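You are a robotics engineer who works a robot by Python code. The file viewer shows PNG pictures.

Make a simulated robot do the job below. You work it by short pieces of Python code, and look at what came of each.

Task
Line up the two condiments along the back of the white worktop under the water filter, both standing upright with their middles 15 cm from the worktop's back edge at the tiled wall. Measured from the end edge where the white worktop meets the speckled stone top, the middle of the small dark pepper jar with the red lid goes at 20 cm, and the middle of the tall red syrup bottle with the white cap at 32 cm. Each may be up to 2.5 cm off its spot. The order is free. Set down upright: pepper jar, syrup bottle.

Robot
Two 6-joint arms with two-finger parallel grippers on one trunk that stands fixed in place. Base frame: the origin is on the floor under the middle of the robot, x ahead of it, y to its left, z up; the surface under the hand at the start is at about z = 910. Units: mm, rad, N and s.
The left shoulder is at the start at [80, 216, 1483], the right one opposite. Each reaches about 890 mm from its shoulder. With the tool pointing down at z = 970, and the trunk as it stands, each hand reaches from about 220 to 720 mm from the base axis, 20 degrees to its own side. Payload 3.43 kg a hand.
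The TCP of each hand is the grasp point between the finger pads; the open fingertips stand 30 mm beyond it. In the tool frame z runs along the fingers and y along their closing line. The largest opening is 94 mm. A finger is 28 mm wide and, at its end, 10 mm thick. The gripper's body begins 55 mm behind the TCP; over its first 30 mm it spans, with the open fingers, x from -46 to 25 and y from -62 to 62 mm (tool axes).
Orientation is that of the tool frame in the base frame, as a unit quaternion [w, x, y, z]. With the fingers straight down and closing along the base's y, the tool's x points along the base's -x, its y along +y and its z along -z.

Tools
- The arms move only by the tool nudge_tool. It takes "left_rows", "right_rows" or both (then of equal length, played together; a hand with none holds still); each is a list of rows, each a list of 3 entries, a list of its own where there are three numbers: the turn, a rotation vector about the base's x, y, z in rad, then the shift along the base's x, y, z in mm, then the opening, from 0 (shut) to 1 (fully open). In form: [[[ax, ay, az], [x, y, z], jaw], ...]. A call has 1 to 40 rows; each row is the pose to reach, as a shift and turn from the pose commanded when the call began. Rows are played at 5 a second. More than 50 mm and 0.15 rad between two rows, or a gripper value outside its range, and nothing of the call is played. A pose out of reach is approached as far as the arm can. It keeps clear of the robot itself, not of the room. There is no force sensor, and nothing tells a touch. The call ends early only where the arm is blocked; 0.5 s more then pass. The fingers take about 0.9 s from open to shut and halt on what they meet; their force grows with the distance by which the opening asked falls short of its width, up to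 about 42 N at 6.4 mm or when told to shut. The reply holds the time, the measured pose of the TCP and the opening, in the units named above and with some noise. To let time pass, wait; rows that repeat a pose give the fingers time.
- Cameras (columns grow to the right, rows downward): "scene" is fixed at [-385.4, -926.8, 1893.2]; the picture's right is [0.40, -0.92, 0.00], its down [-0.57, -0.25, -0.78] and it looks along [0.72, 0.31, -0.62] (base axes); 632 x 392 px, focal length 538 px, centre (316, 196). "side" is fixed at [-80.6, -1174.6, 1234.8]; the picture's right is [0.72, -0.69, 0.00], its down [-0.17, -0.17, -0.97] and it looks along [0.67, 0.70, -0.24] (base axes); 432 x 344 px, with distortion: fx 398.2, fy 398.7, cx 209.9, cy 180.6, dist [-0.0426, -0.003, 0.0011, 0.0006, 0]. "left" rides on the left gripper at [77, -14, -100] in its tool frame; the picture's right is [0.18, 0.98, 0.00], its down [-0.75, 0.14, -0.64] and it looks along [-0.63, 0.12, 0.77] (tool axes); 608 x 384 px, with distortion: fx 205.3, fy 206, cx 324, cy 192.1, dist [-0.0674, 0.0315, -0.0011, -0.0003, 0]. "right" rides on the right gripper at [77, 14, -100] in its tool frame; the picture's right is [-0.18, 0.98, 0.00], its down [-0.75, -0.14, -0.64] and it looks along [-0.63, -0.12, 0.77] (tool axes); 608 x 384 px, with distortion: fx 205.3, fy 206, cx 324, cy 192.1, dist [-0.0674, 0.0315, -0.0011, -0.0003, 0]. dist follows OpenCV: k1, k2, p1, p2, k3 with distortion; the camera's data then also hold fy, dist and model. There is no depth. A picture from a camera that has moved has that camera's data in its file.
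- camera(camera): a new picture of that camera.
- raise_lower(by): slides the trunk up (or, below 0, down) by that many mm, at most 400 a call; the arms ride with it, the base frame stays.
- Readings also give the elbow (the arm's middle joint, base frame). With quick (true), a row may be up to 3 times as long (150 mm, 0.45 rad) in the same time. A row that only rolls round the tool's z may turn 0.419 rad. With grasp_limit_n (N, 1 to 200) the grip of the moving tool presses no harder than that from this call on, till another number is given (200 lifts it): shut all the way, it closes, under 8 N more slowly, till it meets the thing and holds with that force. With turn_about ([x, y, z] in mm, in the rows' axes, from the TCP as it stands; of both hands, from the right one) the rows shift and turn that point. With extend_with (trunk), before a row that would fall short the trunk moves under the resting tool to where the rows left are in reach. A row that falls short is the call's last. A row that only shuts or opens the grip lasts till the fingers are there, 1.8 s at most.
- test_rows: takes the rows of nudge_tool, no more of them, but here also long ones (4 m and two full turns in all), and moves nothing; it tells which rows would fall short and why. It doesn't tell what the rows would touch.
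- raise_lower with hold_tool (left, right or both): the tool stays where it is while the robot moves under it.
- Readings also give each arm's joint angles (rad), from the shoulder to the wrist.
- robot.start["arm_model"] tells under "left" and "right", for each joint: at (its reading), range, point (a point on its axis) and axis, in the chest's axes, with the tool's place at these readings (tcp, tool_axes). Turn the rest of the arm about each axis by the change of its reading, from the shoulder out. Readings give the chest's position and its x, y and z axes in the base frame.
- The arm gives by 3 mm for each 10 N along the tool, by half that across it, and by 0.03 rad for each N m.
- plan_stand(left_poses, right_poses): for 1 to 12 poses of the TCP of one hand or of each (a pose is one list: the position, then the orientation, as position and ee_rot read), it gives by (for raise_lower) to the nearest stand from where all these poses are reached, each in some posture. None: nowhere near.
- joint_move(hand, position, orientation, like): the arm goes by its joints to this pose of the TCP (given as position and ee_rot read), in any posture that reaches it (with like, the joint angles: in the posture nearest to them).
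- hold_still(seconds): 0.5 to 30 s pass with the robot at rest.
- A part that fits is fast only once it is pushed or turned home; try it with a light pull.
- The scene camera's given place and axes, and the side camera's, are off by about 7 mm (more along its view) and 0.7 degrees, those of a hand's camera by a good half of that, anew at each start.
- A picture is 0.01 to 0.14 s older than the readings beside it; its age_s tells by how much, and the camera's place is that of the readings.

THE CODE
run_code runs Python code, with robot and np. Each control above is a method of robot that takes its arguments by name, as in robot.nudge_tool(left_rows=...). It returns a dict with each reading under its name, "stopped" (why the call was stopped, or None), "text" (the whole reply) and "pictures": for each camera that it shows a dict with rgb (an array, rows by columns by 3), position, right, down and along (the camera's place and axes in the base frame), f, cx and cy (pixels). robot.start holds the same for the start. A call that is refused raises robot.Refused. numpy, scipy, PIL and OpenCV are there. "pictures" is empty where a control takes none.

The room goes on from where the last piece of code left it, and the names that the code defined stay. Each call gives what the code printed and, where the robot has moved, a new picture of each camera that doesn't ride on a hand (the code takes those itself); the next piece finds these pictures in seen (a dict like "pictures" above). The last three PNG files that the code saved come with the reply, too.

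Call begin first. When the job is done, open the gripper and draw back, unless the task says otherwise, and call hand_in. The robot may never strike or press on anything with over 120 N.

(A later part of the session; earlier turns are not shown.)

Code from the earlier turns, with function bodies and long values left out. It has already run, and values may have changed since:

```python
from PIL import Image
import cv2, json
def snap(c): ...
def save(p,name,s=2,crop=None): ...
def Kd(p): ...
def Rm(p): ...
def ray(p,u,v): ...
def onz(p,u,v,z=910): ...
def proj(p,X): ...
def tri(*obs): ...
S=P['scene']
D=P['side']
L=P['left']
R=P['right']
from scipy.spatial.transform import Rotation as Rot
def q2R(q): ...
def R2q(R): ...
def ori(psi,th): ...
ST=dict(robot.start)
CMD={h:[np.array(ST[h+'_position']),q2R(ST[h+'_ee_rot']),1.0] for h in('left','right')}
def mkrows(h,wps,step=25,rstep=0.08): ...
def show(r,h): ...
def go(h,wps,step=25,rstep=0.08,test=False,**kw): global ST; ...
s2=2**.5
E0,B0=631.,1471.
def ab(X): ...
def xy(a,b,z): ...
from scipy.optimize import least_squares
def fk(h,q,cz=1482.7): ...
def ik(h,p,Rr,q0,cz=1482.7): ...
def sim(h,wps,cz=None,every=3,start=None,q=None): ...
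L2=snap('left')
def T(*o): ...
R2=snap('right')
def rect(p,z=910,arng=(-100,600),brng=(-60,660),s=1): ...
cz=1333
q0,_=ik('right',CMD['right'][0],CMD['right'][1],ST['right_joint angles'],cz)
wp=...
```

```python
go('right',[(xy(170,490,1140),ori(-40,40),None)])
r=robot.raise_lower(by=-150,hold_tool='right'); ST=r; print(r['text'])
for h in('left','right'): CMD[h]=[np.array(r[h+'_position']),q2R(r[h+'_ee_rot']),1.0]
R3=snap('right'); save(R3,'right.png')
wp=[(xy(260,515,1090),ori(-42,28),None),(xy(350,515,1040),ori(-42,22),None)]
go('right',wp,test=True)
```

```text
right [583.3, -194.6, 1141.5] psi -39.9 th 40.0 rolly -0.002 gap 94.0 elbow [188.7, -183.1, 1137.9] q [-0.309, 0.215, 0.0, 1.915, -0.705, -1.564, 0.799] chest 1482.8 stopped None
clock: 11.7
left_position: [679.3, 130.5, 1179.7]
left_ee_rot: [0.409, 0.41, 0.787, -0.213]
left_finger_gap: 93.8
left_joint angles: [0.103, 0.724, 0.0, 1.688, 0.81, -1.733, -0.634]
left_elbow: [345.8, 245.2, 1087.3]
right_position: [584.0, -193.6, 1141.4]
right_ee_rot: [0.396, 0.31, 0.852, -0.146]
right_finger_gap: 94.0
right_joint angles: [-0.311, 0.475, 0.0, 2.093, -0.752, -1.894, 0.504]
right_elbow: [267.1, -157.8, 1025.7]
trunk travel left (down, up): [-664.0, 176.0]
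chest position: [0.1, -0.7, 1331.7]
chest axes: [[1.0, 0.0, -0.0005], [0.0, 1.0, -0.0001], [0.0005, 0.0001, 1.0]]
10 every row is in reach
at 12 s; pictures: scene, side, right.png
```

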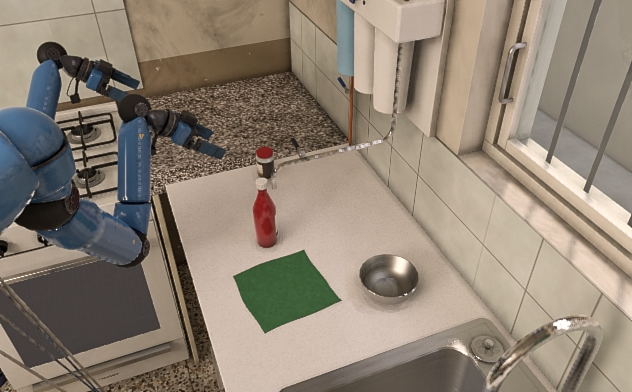

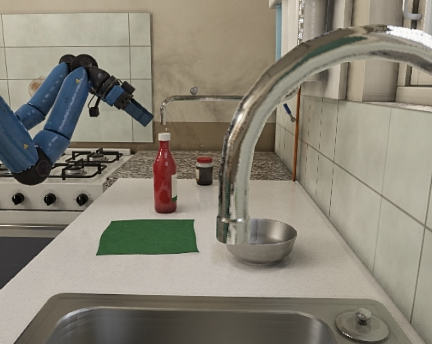

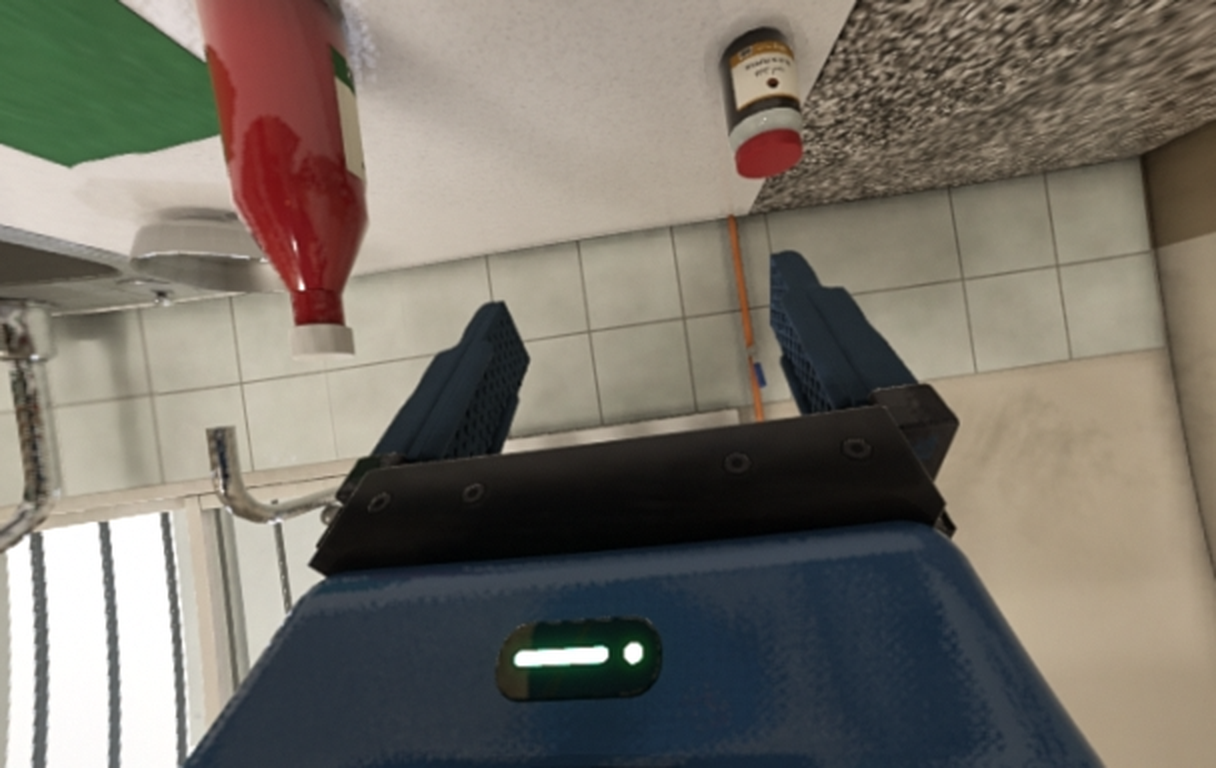

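```python
go('right',wp)
R4=snap('right'); save(R4,'right.png')
```

```text
right [438.5, -304.7, 1039.7] psi -41.9 th 21.8 rolly 0.004 gap 94.0 elbow [12.7, -229.8, 975.9] q [-0.176, -0.288, 0.0, 2.429, -0.866, -1.285, 0.766] chest 1332.8 stopped None
at 14 s; pictures: scene, side, right.png
```

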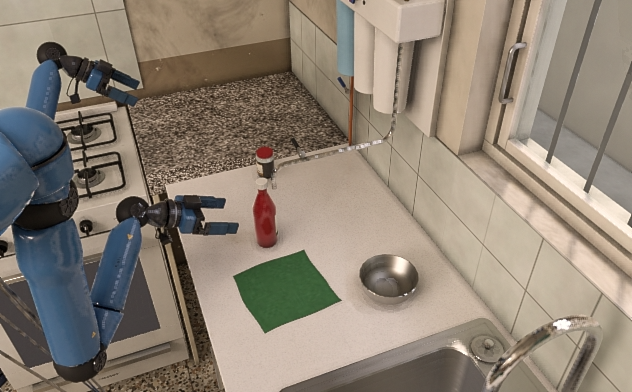

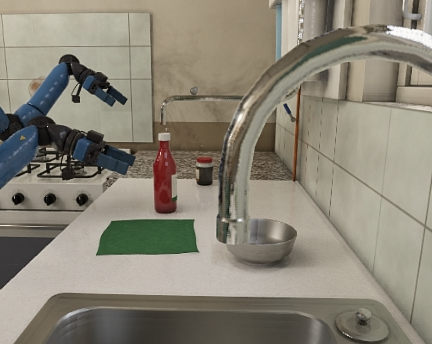

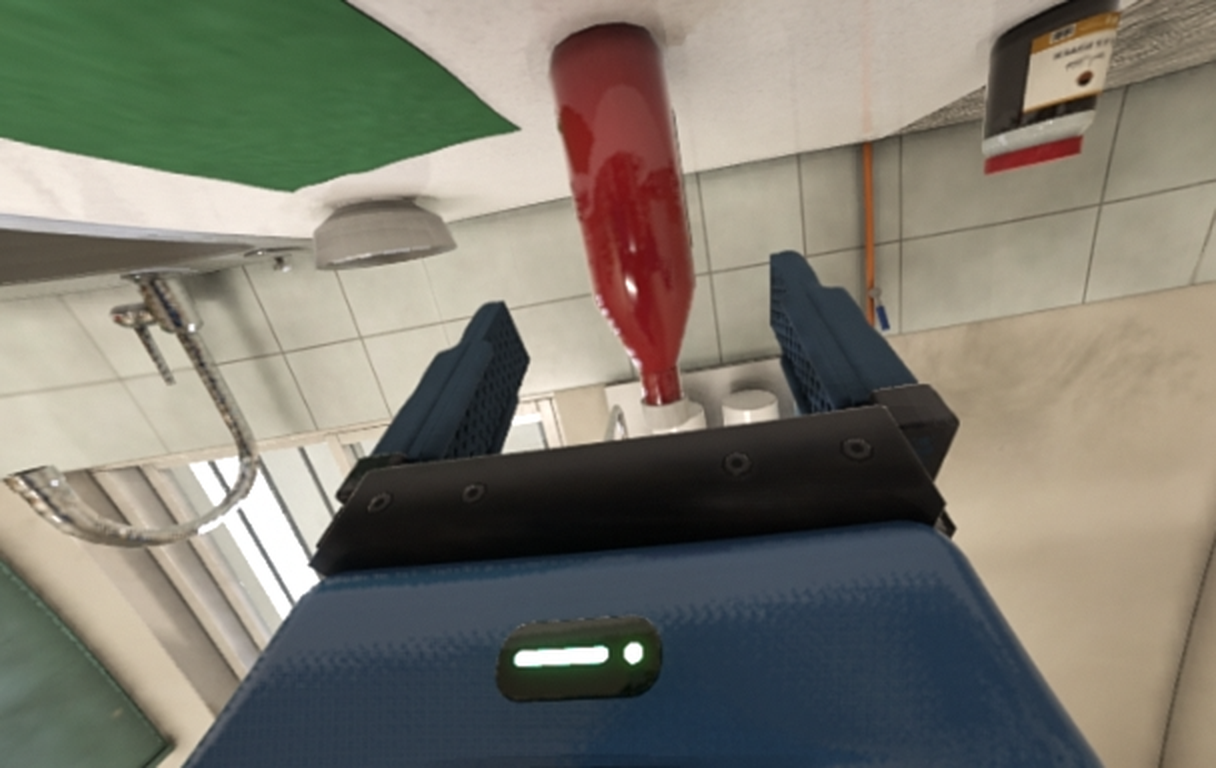

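```python
def fitcyl(obs,x0):
    rays=[ray(p,u/2,v/2) for p,u,v in obs]
    def f(x):
        out=[]
        for o,r in rays:
            n=np.array([-r[1],r[0]]);n/=np.linalg.norm(n)
            out.append(abs(n@(x[:2]-o[:2]))-x[2])
        return np.array(out)
    s=least_squares(f,x0); return s.x,s.fun
bo=[(R4,552,75),(R4,575,205),(R4,662,60),(R4,688,220),(R4,693,260),(R3,203,25),(R3,224,150),(R3,345,30),(R3,364,170)]
x,e=fitcyl(bo,[520,-385,28]); print('bottle',x,ab([*x[:2],0]),e)
BOT=x
jo=[(R3,724,60),(R3,728,120),(R3,794,50),(R3,801,100),(R4,990,65),(R4,983,130),(R4,1117,25),(R4,1100,90),(R,612,308),(R,667,305)]
x,e=fitcyl(jo,[785,-240,25]); print('jar',x,ab([*x[:2],0]),e)
JAR=x
print('cap',T((R3,324/2,352/2),(L2,205/2,52/2),(D,164,134)))
print('spout tip',T((R3,220/2,428/2),(L2,67,39),(D,163,124)))
print('lid',T((R3,769/2,157/2),(R,636/2,340/2),(L2,550/2,34/2)))
def overlay(p,name,cyls,s=2):
    im=cv2.resize(p['rgb'],None,fx=s,fy=s,interpolation=cv2.INTER_CUBIC)
    t=np.linspace(0,2*np.pi,60)
    for (x,y,r,zs) in cyls:
        for z in zs:
            uv=proj(p,np.c_[x+r*np.cos(t),y+r*np.sin(t),np.full(60,z)])
            cv2.polylines(im,[((uv+.5)*s-.5).round().astype(np.int32)],True,(0,255,255),1)
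    Image.fromarray(im).save(name)
cy=[(*BOT,[910,960,1000,1025]),(*BOT[:2],15,[1108]),(*JAR,[910,950,975]),(*JAR[:2],22,[992])]
overlay(R4,'o4.png',cy);overlay(R3,'o3.png',cy)
```

```text
bottle [ 519.9 -386.2   28.7] [351.6 399.5   0. ] [-1.4  0.6 -1.1  0.3 -0.1 -0.2  1.1  0.4  0.4]
jar [ 796.7 -247.    27.2] [ 57.5 302.1   0. ] [-2.1  1.9 -0.3 -0.9  0.6  1.3  0.9  0.3 -1.7 -0. ]
cap (array([ 347.8,  403.7, 1106.3]), [3.0, 0.6, 3.5])
spout tip (array([ 423.2,  395.2, 1138.3]), [2.2, 1.9, 4.0])
lid (array([ 62.2, 308.5, 983.4]), [2.7, 1.9, 2.1])
at 14 s; pictures: o4.png, o3.png
```

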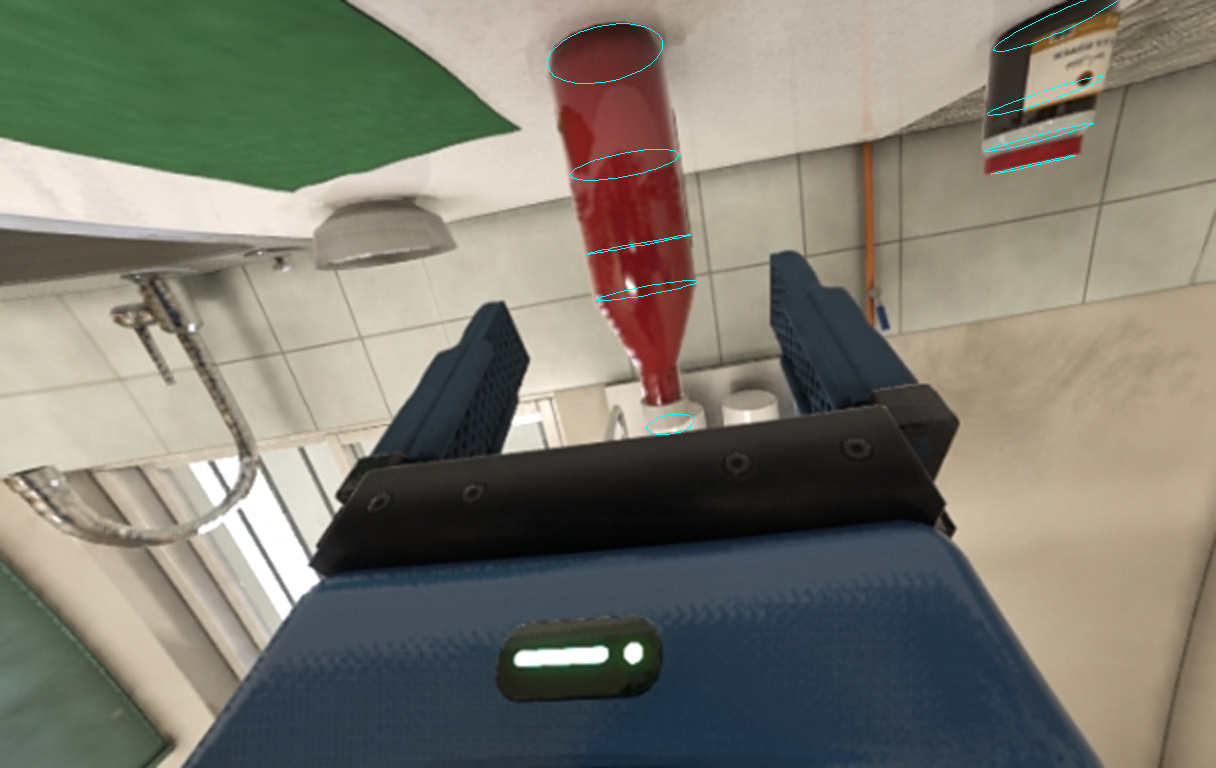

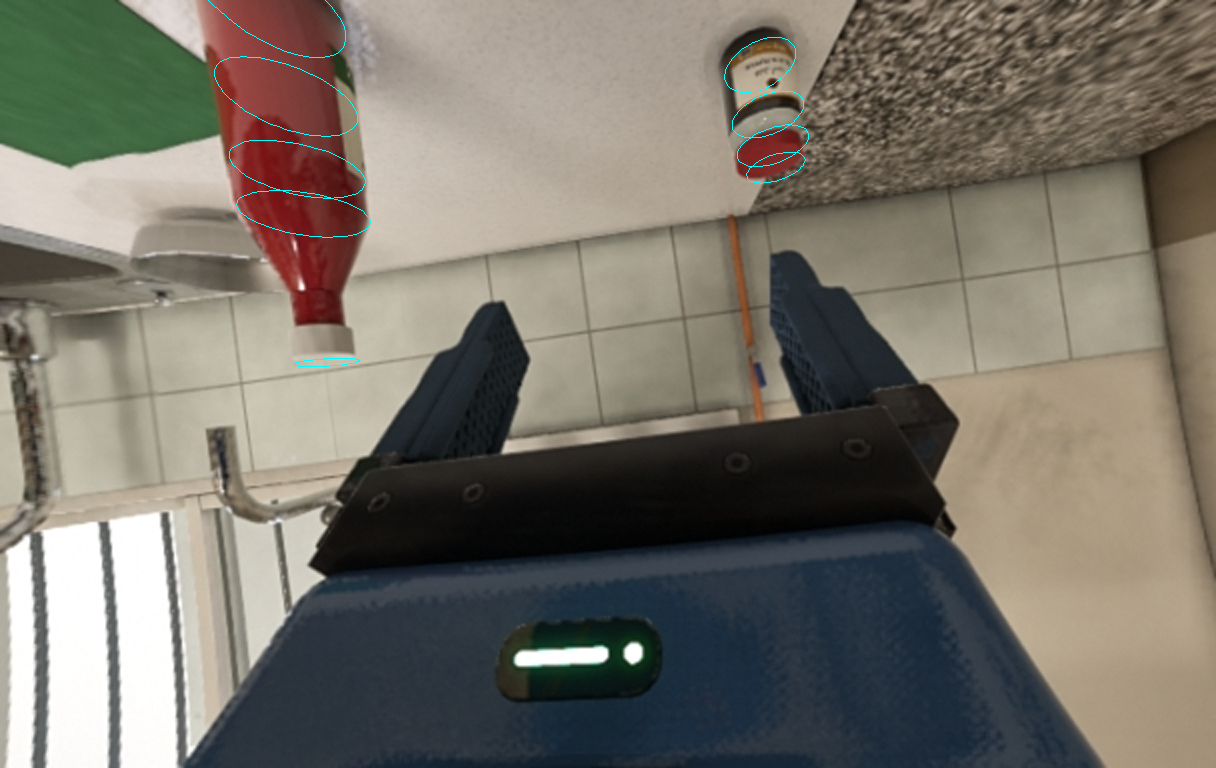

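```python
def hd(psi): return np.array([np.cos(np.radians(psi)),np.sin(np.radians(psi)),0])
G=np.array([519.5,-385.8,1000.])
go('right',[(G-55*hd(-42)+[0,0,5],ori(-42,22),None)],step=15)
R5=snap('right'); overlay(R5,'o5.png',cy)
save(snap('side'),'side.png',5,(60,90,260,240))
```

```text
right [477.6, -350.1, 1004.4] psi -41.9 th 21.8 rolly 0.004 gap 94.0 elbow [36.4, -214.5, 967.7] q [0.026, -0.223, 0.0, 2.258, -0.747, -1.084, 0.717] chest 1332.7 stopped None
at 16 s; pictures: scene, side, o5.png, side.png
```

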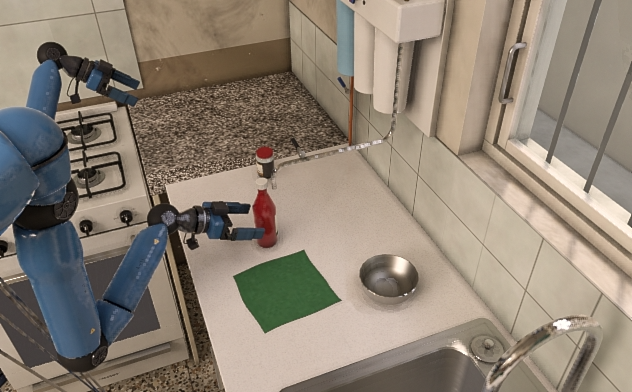

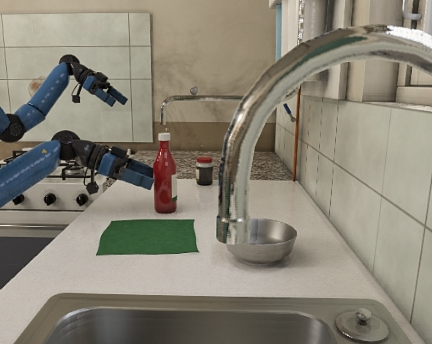

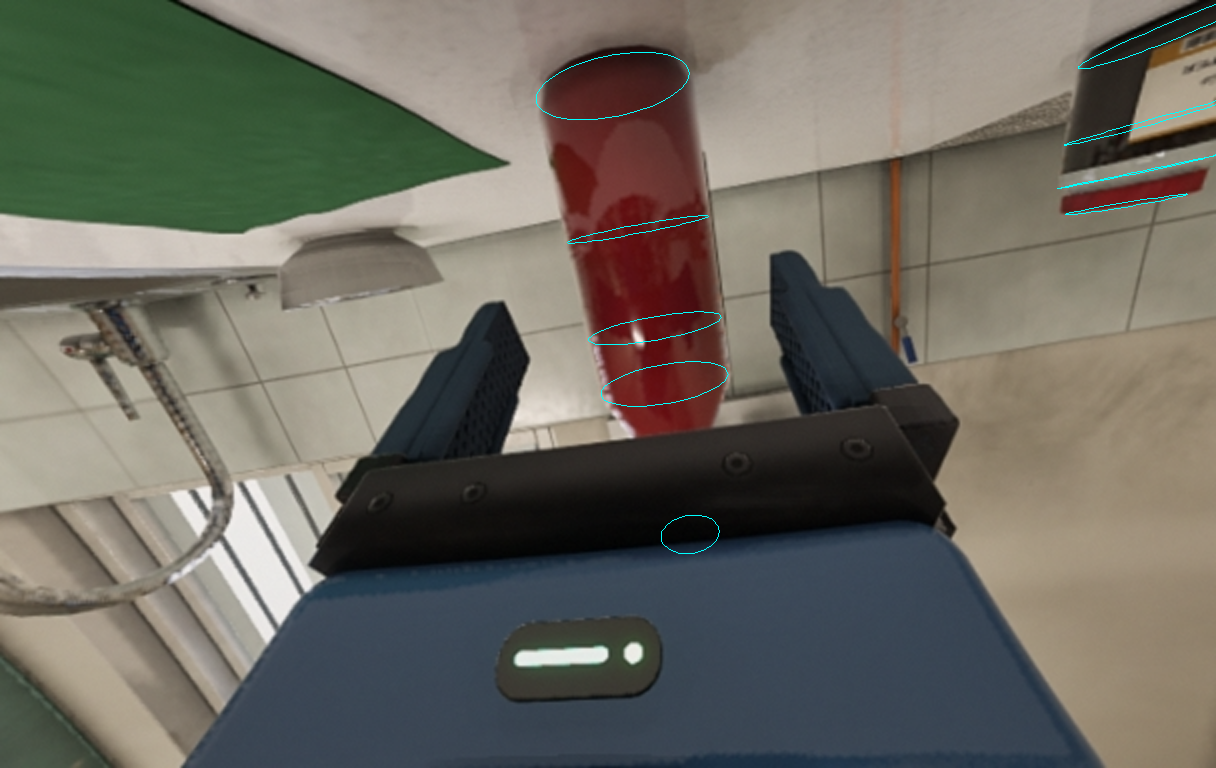

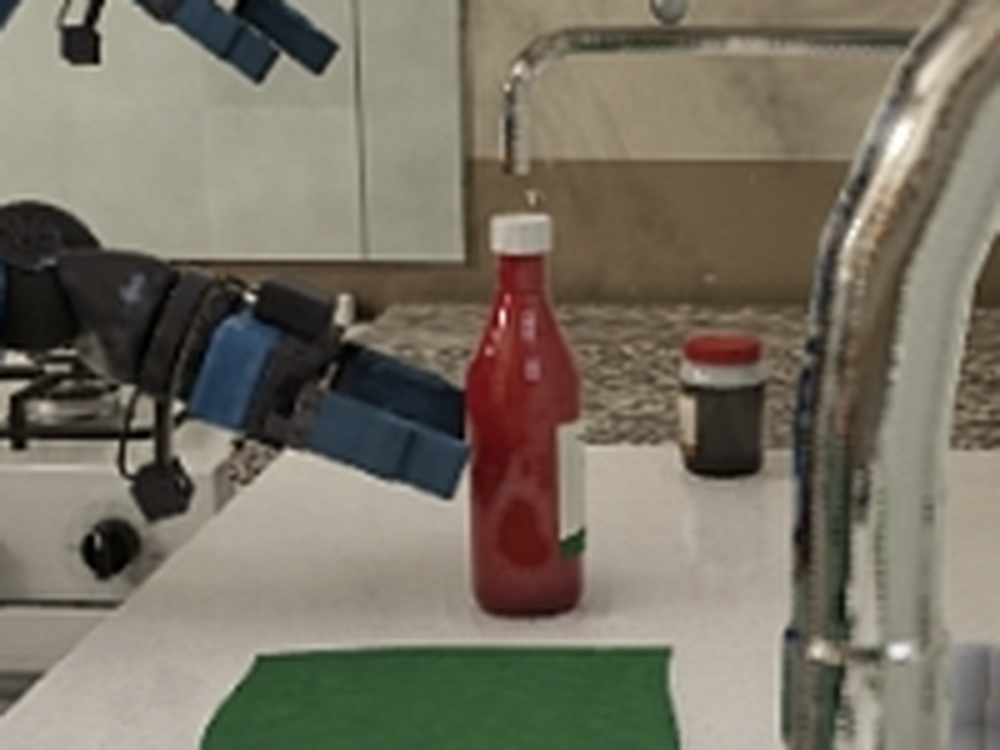

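```python
go('right',[(G-2*hd(-42),None,None)],step=10)
R6=snap('right'); overlay(R6,'o6.png',cy)
p=np.array(ST['right_position']);Rr=q2R(ST['right_ee_rot'])
for t in [(14,-47,30),(-14,-47,30),(14,47,30),(-14,47,30),(0,0,0)]:
    print(t,proj(R6,p+Rr.apply(t))*2)
save(snap('side'),'side.png',5,(60,90,260,240))
```

```text
right [518.1, -385.5, 999.4] psi -41.9 th 21.8 rolly 0.004 gap 94.0 elbow [78.2, -214.0, 970.4] q [0.143, -0.11, 0.0, 2.136, -0.651, -1.011, 0.63] chest 1332.7 stopped None
(14, -47, 30) [[510.4 310.1]]
(-14, -47, 30) [[537.6 370.7]]
(14, 47, 30) [[777.4 264.2]]
(-14, 47, 30) [[776.6 334.2]]
(0, 0, 0) [[646.3 373.4]]
at 17 s; pictures: scene, side, o6.png, side.png
```

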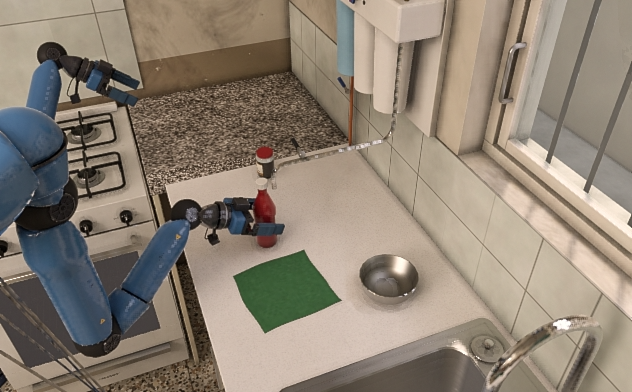

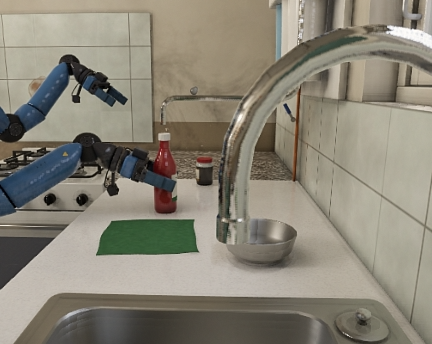

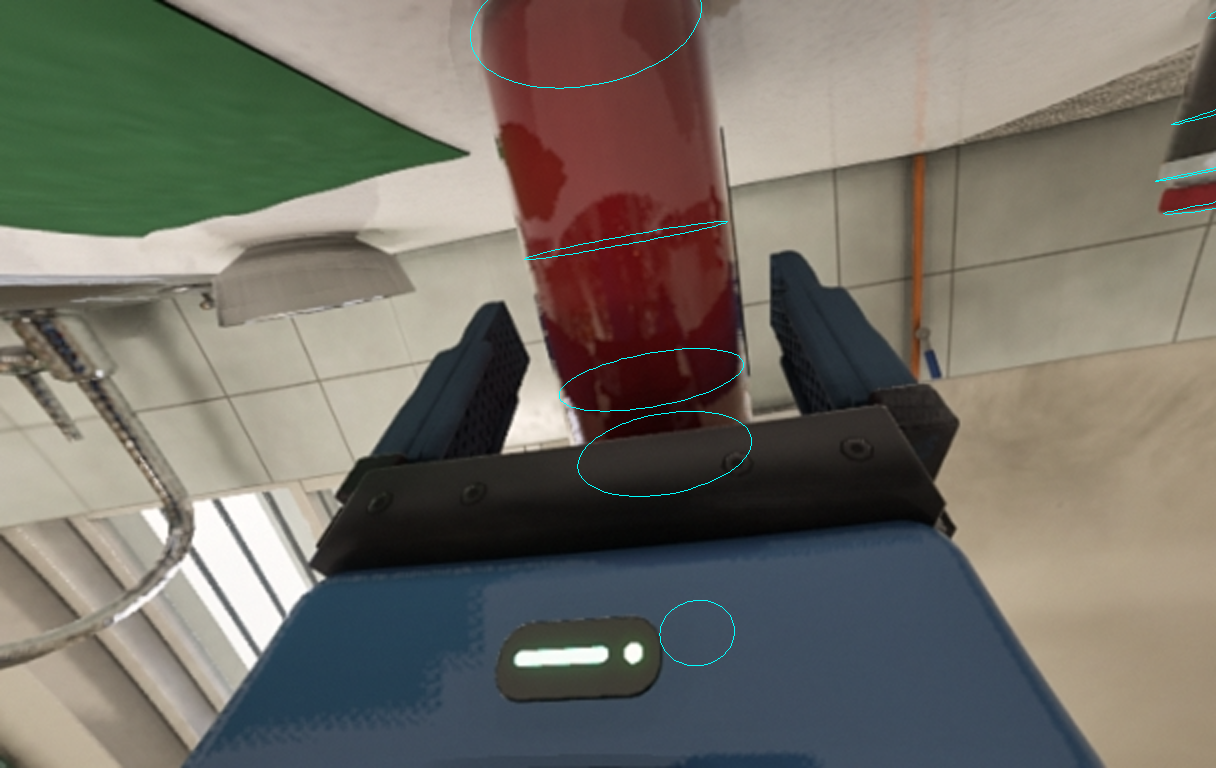

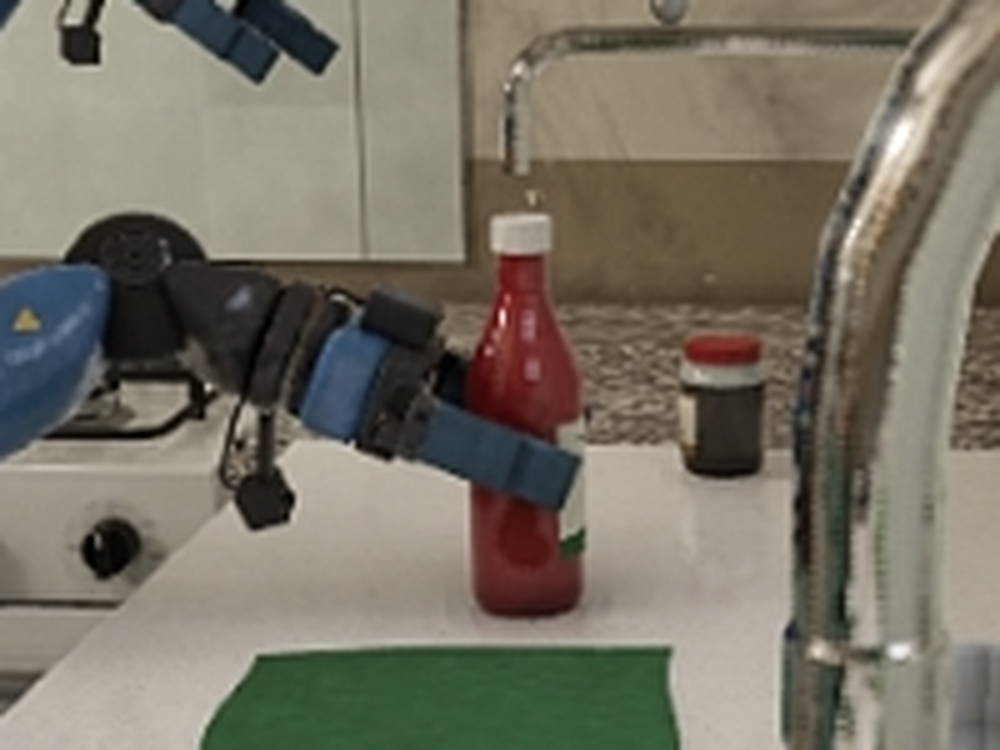

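```python
ty=ori(-42,22).apply([0,1,0])
go('right',[(CMD['right'][0]+3*ty,None,None),(None,None,.85),(None,None,.75),(None,None,.70),(None,None,.66),(None,None,.62),(None,None,.58),(None,None,.54)],grasp_limit_n=30)
go('right',[(None,None,0.),(None,None,0.)])
R7=snap('right'); overlay(R7,'o7.png',cy)
save(snap('side'),'side.png',5,(60,90,260,240))
```

```text
right [519.4, -382.7, 1000.7] psi -41.9 th 21.8 rolly 0.004 gap 64.0 elbow [79.4, -213.9, 971.1] q [0.133, -0.105, 0.0, 2.131, -0.661, -1.016, 0.639] chest 1332.8 stopped None
right [519.4, -382.7, 1000.7] psi -41.9 th 21.8 rolly 0.004 gap 64.0 elbow [79.4, -213.9, 971.1] q [0.133, -0.105, 0.0, 2.131, -0.661, -1.018, 0.639] chest 1332.7 stopped None
at 20 s; pictures: scene, side, o7.png, side.png
```

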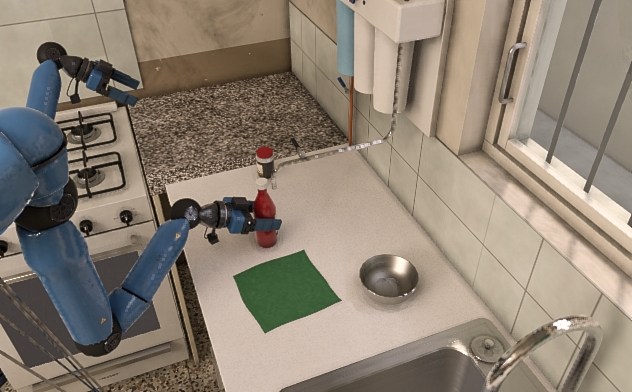

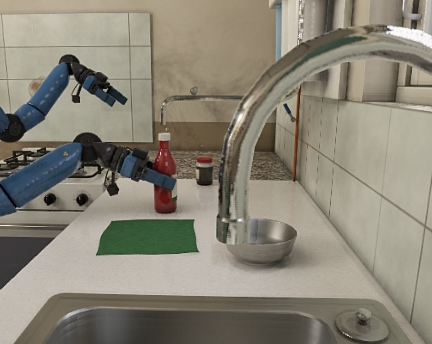

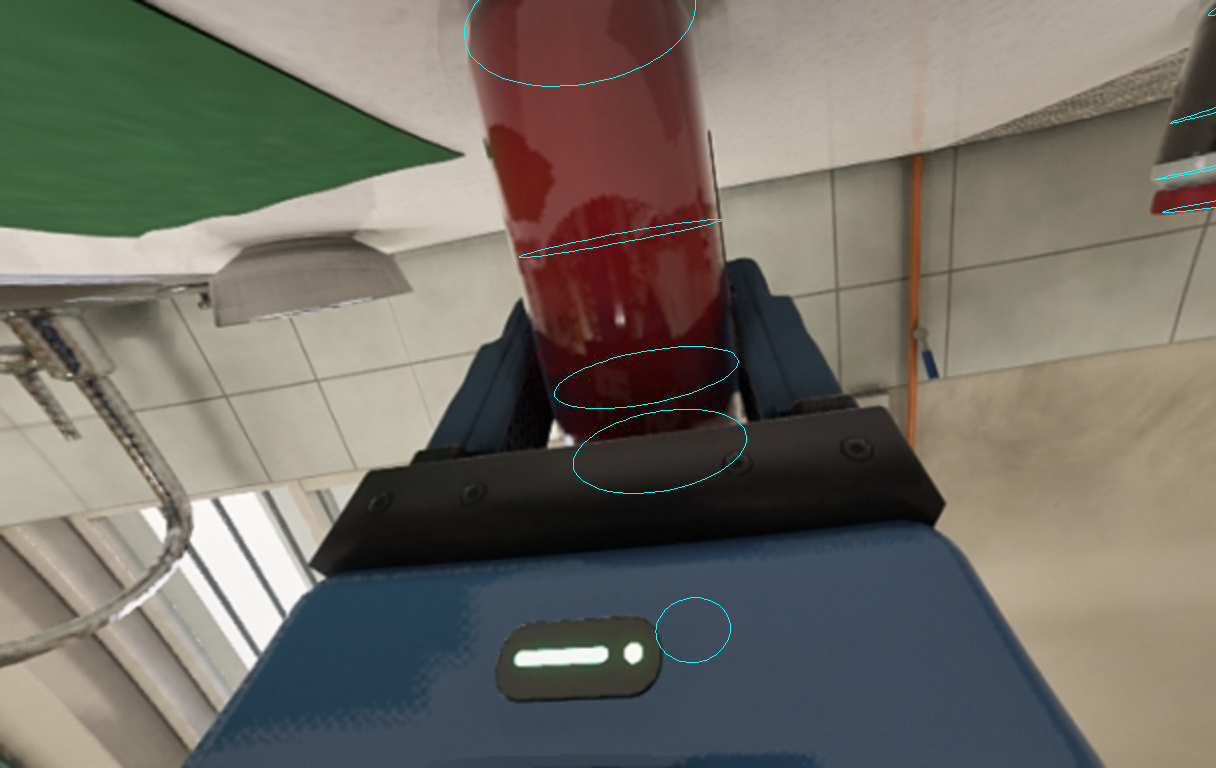

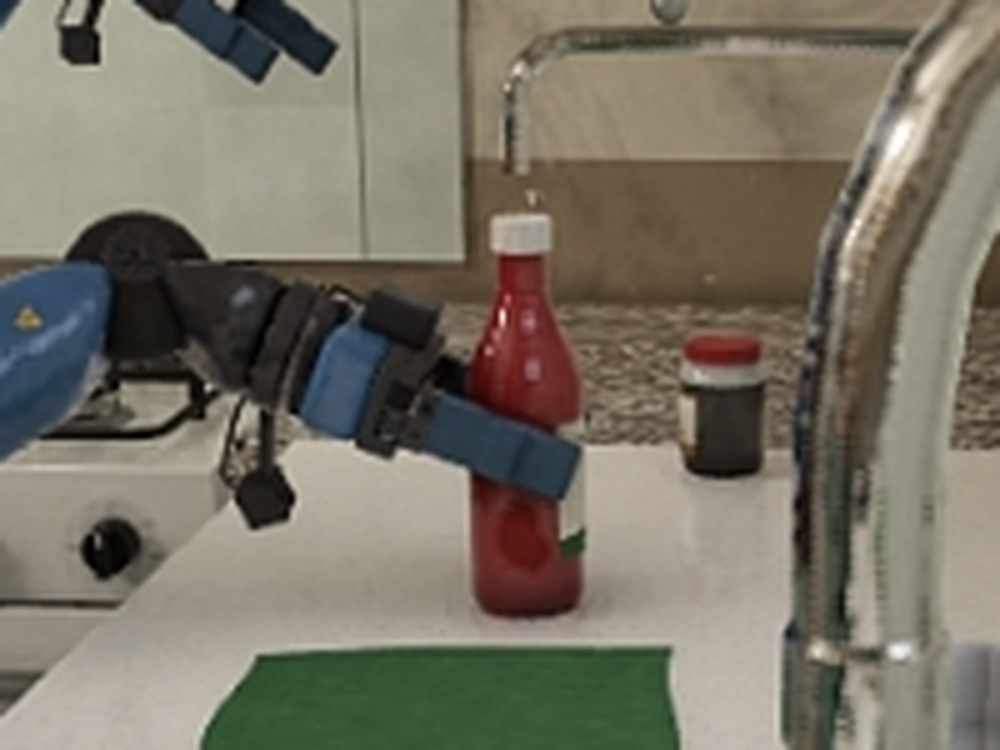

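```python
GZ=CMD['right'][0].copy()
go('right',[(GZ+[0,0,20],None,None)],step=7)
R8=snap('right'); save(R8,'right.png')
save(snap('side'),'side.png',5,(60,90,260,240))
wp=[(xy(325,330,1020),ori(-52,22),None),(xy(320,260,1020),ori(-55,22),None)]
sim('right',wp); go('right',wp,test=True)
```

```text
right [520.4, -381.5, 1020.2] psi -41.9 th 21.8 rolly 0.004 gap 64.0 elbow [86.8, -217.3, 970.1] q [0.133, -0.082, 0.0, 2.182, -0.637, -1.075, 0.588] chest 1333.7 stopped None
0 tcp [ 343.  384. 1020.] wrist [ 345.  574. 1097.] elb [523. 807. 971.] q 0.13 -0.02 0.00 2.11 -0.68 -1.10 0.63 
3 tcp [ 325.  330. 1020.] wrist [ 302.  519. 1097.] elb [484. 756. 982.] q 0.13 0.16 0.00 1.89 -0.79 -1.15 0.75 
6 tcp [ 320.  260. 1020.] wrist [ 287.  447. 1097.] elb [ 456.  702. 1004.] q 0.20 0.34 0.00 1.64 -0.81 -1.08 0.80 
7 every row is in reach
at 22 s; pictures: scene, side, right.png, side.png
```

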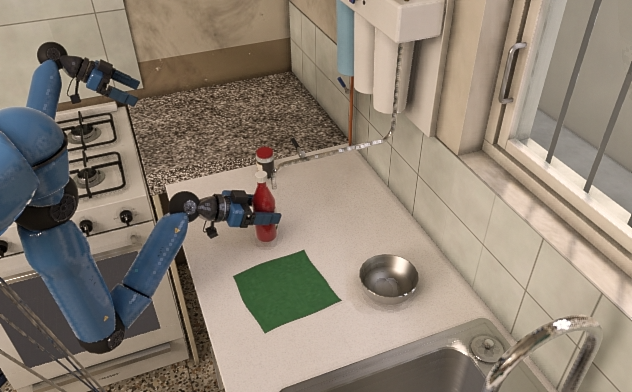

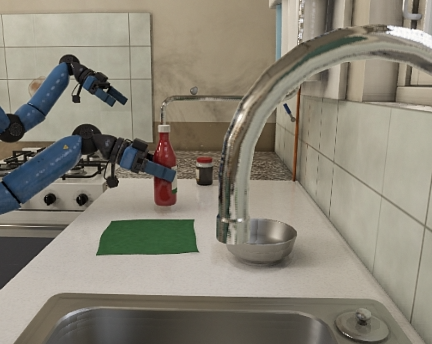

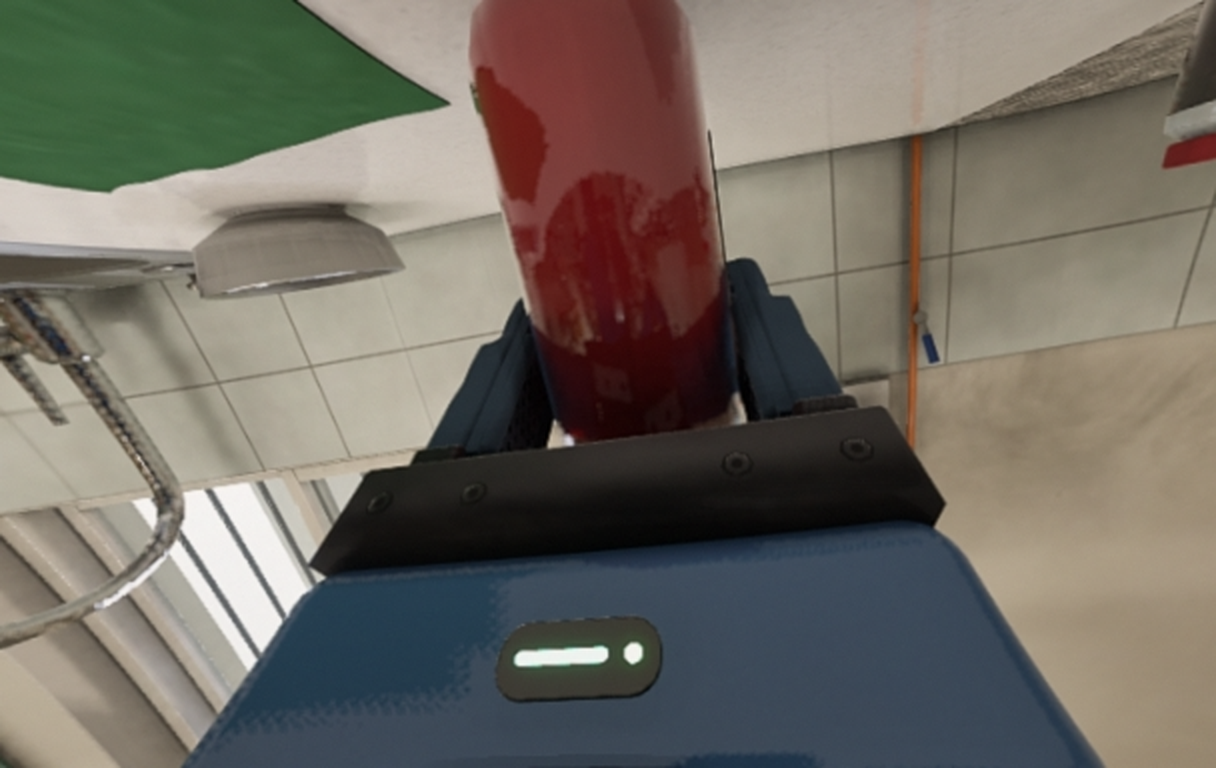

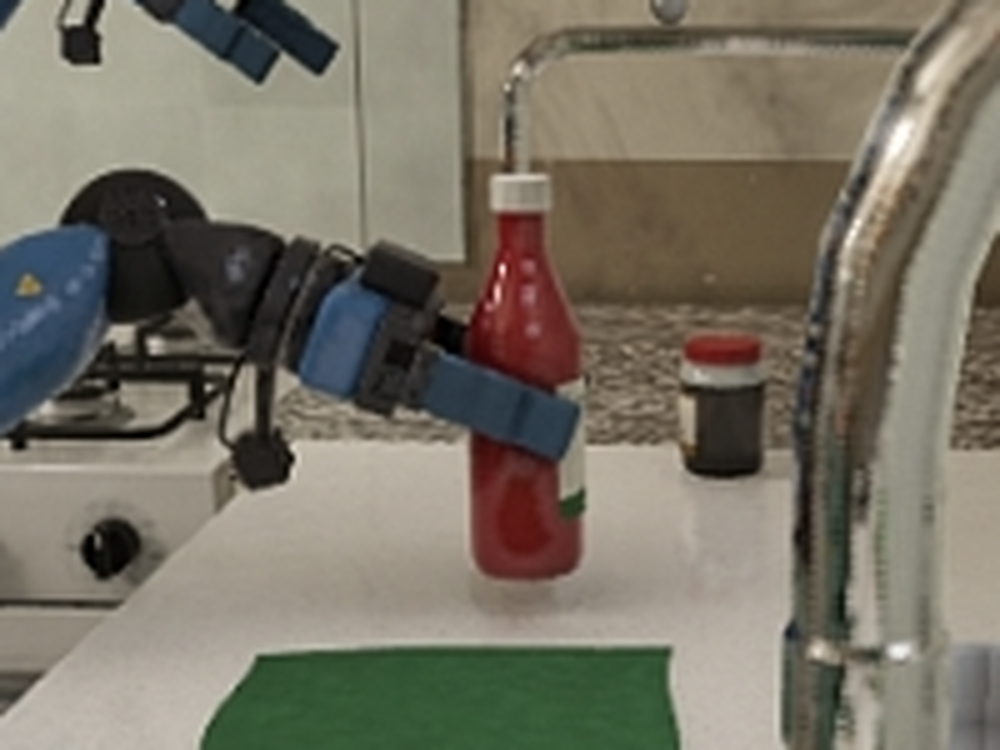

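```python
go('right',wp,step=15,rstep=.04)
R9=snap('right'); save(R9,'right.png')
save(snap('side'),'side.png',5,(60,80,300,240))
L3=snap('left'); L3r=dict(L3); L3r['rgb']=L3['rgb'][::-1,::-1].copy(); save(L3r,'left.png')
```

```text
right [641.0, -463.4, 1020.0] psi -54.7 th 22.1 rolly 0.007 gap 64.0 elbow [230.3, -244.5, 1004.4] q [0.202, 0.333, 0.0, 1.655, -0.798, -1.086, 0.791] chest 1333.7 stopped None
at 25 s; pictures: scene, side, right.png, side.png, left.png
```

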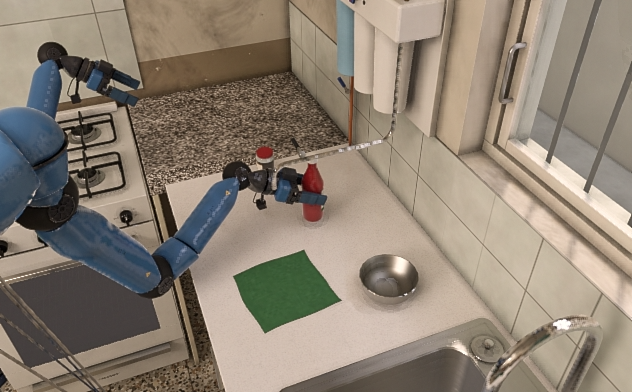

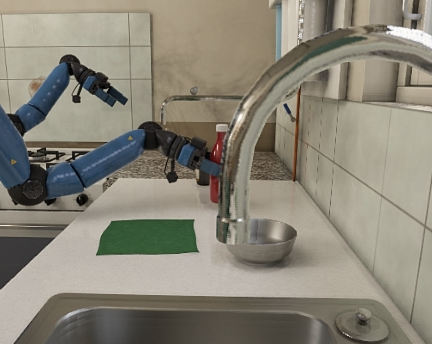

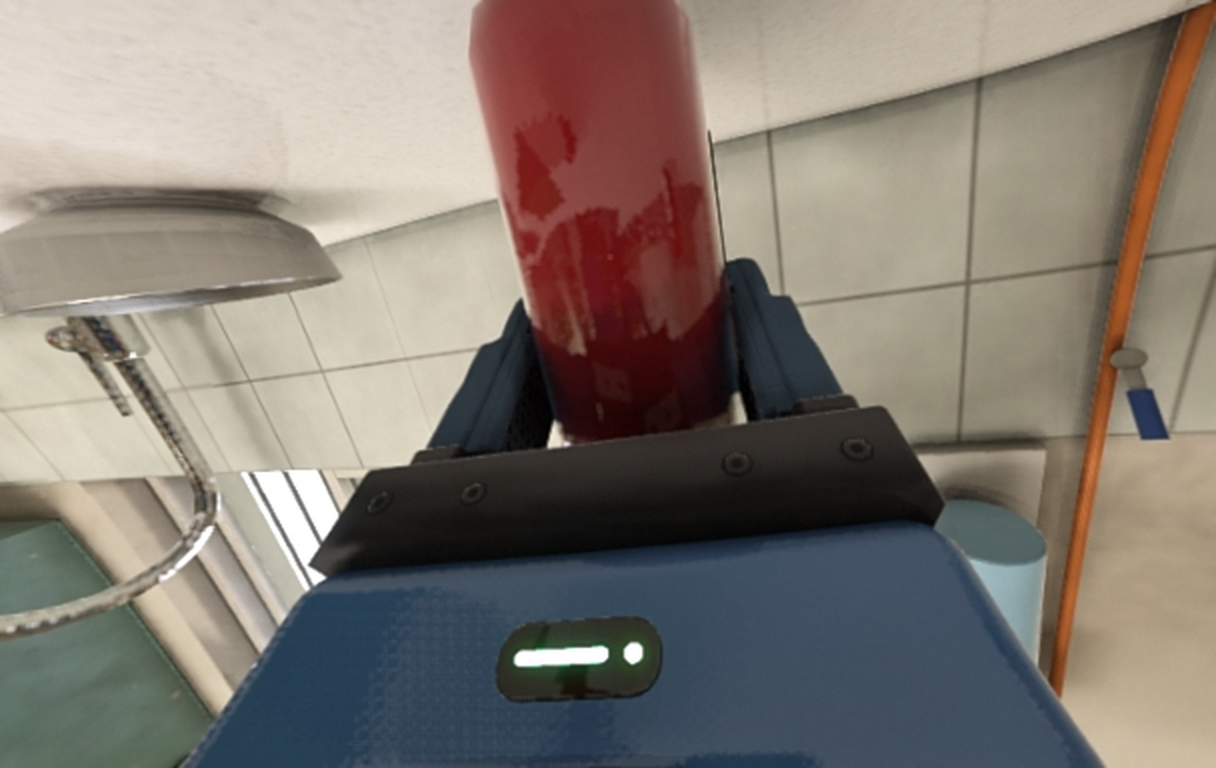

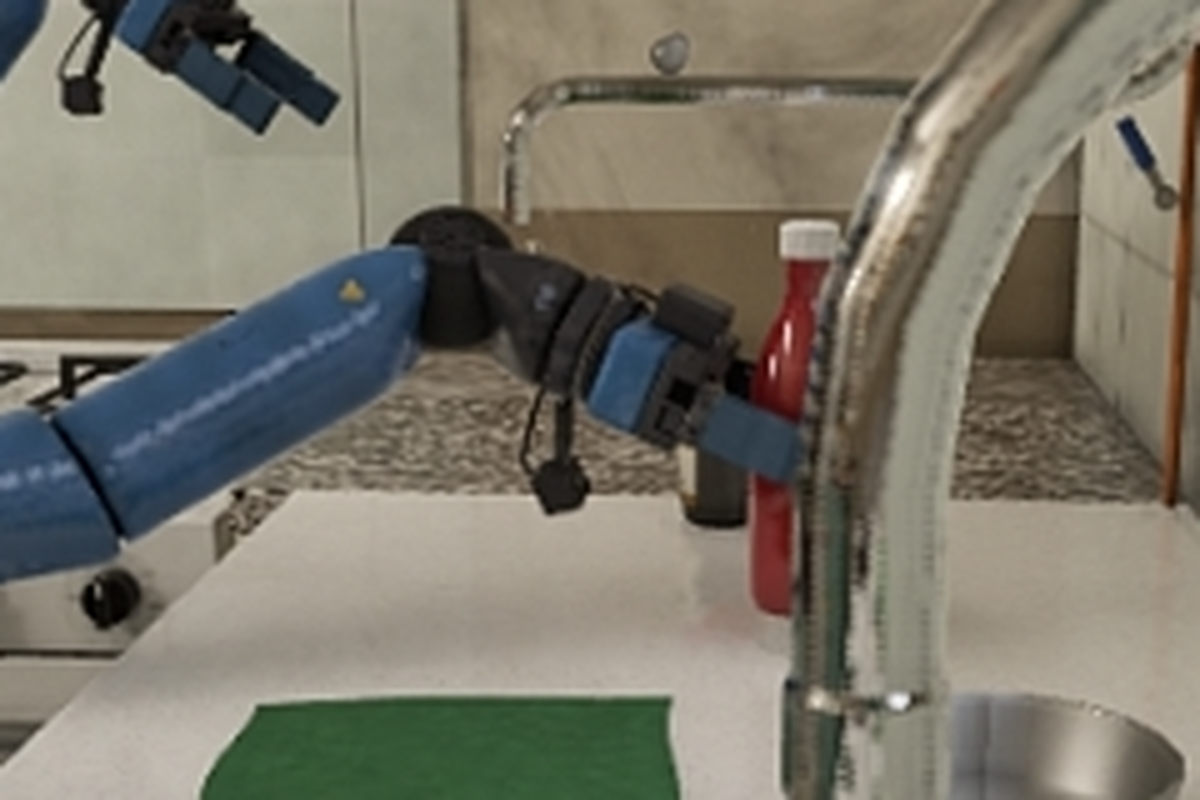

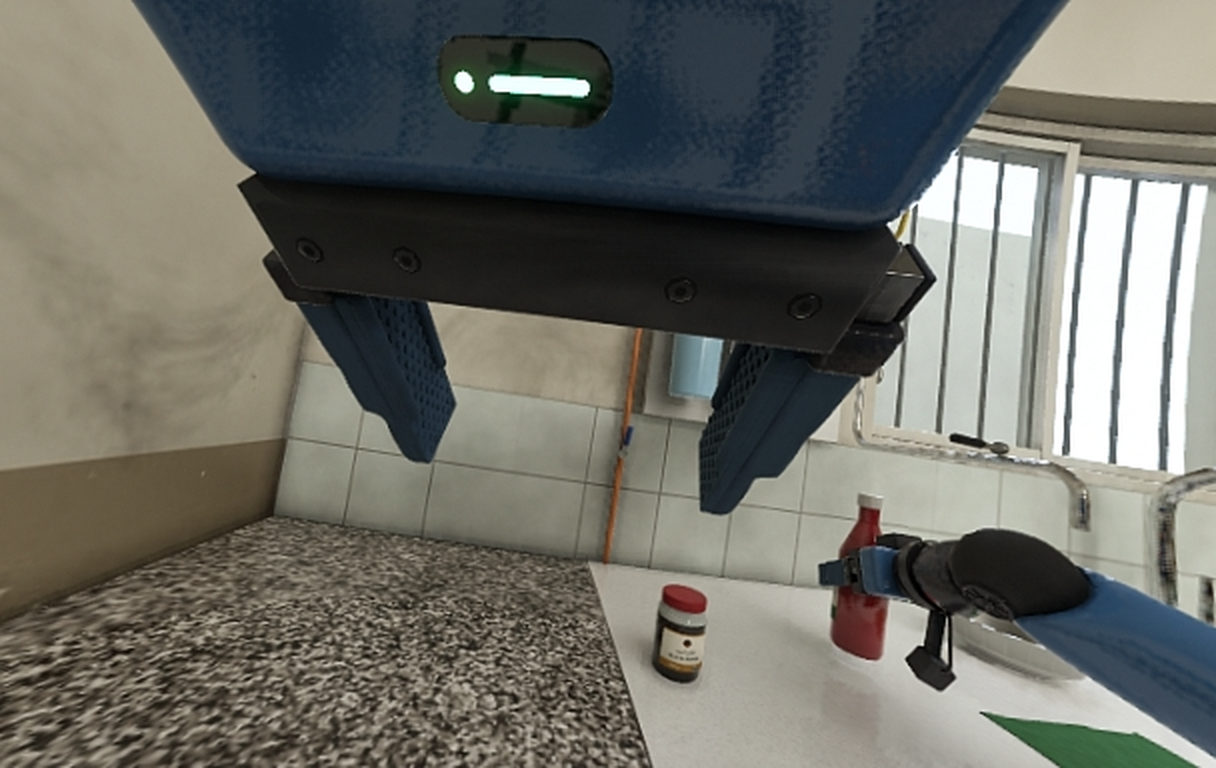

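```python
pts={'T1b':[(R2,685,253),(R3,671,226),(R4,799,154),(R5,821,171),(R6,833,169),(R9,980,77)],
'T1u':[(R2,697,355),(R3,683,317),(R4,804,258),(R5,826,281),(R6,837,290),(R9,967,283)],
'T2b':[(R2,577,272),(R3,578,240),(R4,697,172),(R9,769,131),(R,354,407)],
'T2u':[(R2,583,372),(R3,590,331),(R4,709,272),(R,277,507)],
'T3b':[(R2,476,291),(R3,487,257),(R,211,351)],
'corner':[(R2,777,236),(R3,749,213)],
'cloth':[(R2,175,46),(R4,520,129),(R5,510,163),(R6,470,153),(R8,450,103)]}
for k,o in pts.items(): print(k,T(*[(p,(u+.5)/2-.5,(v+.5)/2-.5) for p,u,v in o]))
# bundle adjust the right camera mount
def corr(p,c):
    q=dict(p); M=Rm(p); q['position']=np.array(p['position'])+M.T@c[3:6]
    M2=Rot.from_rotvec(c[:3]).as_matrix()@M; q['right'],q['down'],q['along']=M2; return q
names=list(pts); X0=[tri(*[(p,u/2,v/2) for p,u,v in pts[k]])[0] for k in names]
p6=np.array([518.1,-385.5,999.4]);R6r=ori(-41.9,21.8)
tips=[((14,-47,30),(501,302)),((-14,-47,30),(529,360)),((14,47,30),(771,254)),((-14,47,30),(770,322))]
def res(x):
    c=x[:6]; out=list(c[:3]/0.007)+list(c[3:]/4)
    for i,k in enumerate(names):
        X=x[6+3*i:9+3*i]
        for p,u,v in pts[k]: out+=list((proj(corr(p,c),X)[0]-[(u+.5)/2-.5,(v+.5)/2-.5])/0.8)
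        if k in('T1b','T2b','T3b','corner'): out.append((X[2]-910)/3)
    for t,(u,v) in tips: out+=list((proj(corr(R6,c),p6+R6r.apply(t))[0]-[u/2,v/2])/1.5)
    return np.array(out)
s=least_squares(res,np.r_[np.zeros(6),np.ravel(X0)]); CR=s.x[:6]
print('rot mrad',CR[:3]*1000,'shift',CR[3:],'rms',np.sqrt(np.mean(s.fun**2)))
for i,k in enumerate(names): print(k,ab(s.x[6+3*i:9+3*i]))
for p,u,v in [(R,976,0),(R,592,441),(R2,836,0),(R3,856,0),(R,0,274),(R,388,418)]: print(ab(onz(corr(p,CR),u/2,v/2)))
```

```text
T1b (array([119.6,  -4.4, 907.5]), [2.8, 1.1, 2.2, 2.5, 1.5, 2.1])
T1u (array([ 122.3,   -2.9, 1048.8]), [1.6, 0.7, 4.0, 3.3, 1.7, 1.1])
T2b (array([265.6,  -4.2, 908.1]), [2.7, 1.2, 0.7, 0.4, 3.7])
T2u (array([ 266.2,   -6.4, 1047.9]), [1.8, 0.7, 1.5, 0.8])
T3b (array([409.,   1., 912.]), [2.5, 1.0, 2.3])
corner (array([ -0.6,  -2.3, 905.3]), [1.2, 1.2])
cloth (array([418.5, 322.9, 908.3]), [1.3, 2.1, 0.7, 1.1, 0.8])
rot mrad [-1.3 -2.8  3.5] shift [ 2.4  4.1 -0.8] rms 0.6516119371314988
T1b [116.1  -7.6 909.4]
T1u [ 118.5   -4.1 1051.9]
T2b [262.6  -7.4 910.4]
T2u [ 261.9   -7.  1051.2]
T3b [408.9  -7.3 911.5]
corner [ -3.3   0.1 909.6]
cloth [417.8 320.9 911.4]
[ -2.3 608.7 910. ]
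[ -5.9 105.1 910. ]
[ -3.9 263.3 910. ]
[ -1.5 344.7 910. ]
[546.2  -4.9 910. ]
[224.   -5.8 910. ]
at 25 s; pictures: none, as the robot has not moved
```

```python
wp=[(xy(317,148,1020),None,None)]
go('right',wp,step=15)
go('right',[(xy(317,148,1005),None,None)],step=6)
go('right',[(xy(317,148,999),None,None)],step=2)
R10=snap('right'); save(R10,'right.png')
def upl(name='left.png',s=4,crop=(280,180,608,384)):
    L3=snap('left'); q=dict(L3); q['rgb']=L3['rgb'][::-1,::-1].copy(); save(q,name,s,crop); return L3
L4=upl()
```

```text
right [722.3, -539.2, 1019.8] psi -55.0 th 22.0 rolly 0.005 gap 64.0 elbow [308.2, -287.7, 1058.7] q [0.307, 0.618, 0.0, 1.196, -0.799, -0.89, 0.857] chest 1333.7 stopped None
right [722.1, -540.3, 1005.6] psi -55.0 th 22.0 rolly 0.005 gap 64.0 elbow [309.0, -288.3, 1060.9] q [0.309, 0.611, 0.0, 1.159, -0.826, -0.86, 0.897] chest 1333.7 stopped None
right [722.0, -539.8, 999.5] psi -54.8 th 21.9 rolly 0.005 gap 64.0 elbow [303.8, -288.3, 1054.6] q [0.309, 0.609, 0.0, 1.14, -0.84, -0.845, 0.918] chest 1333.8 stopped None
at 30 s; pictures: scene, side, right.png, left.png
```

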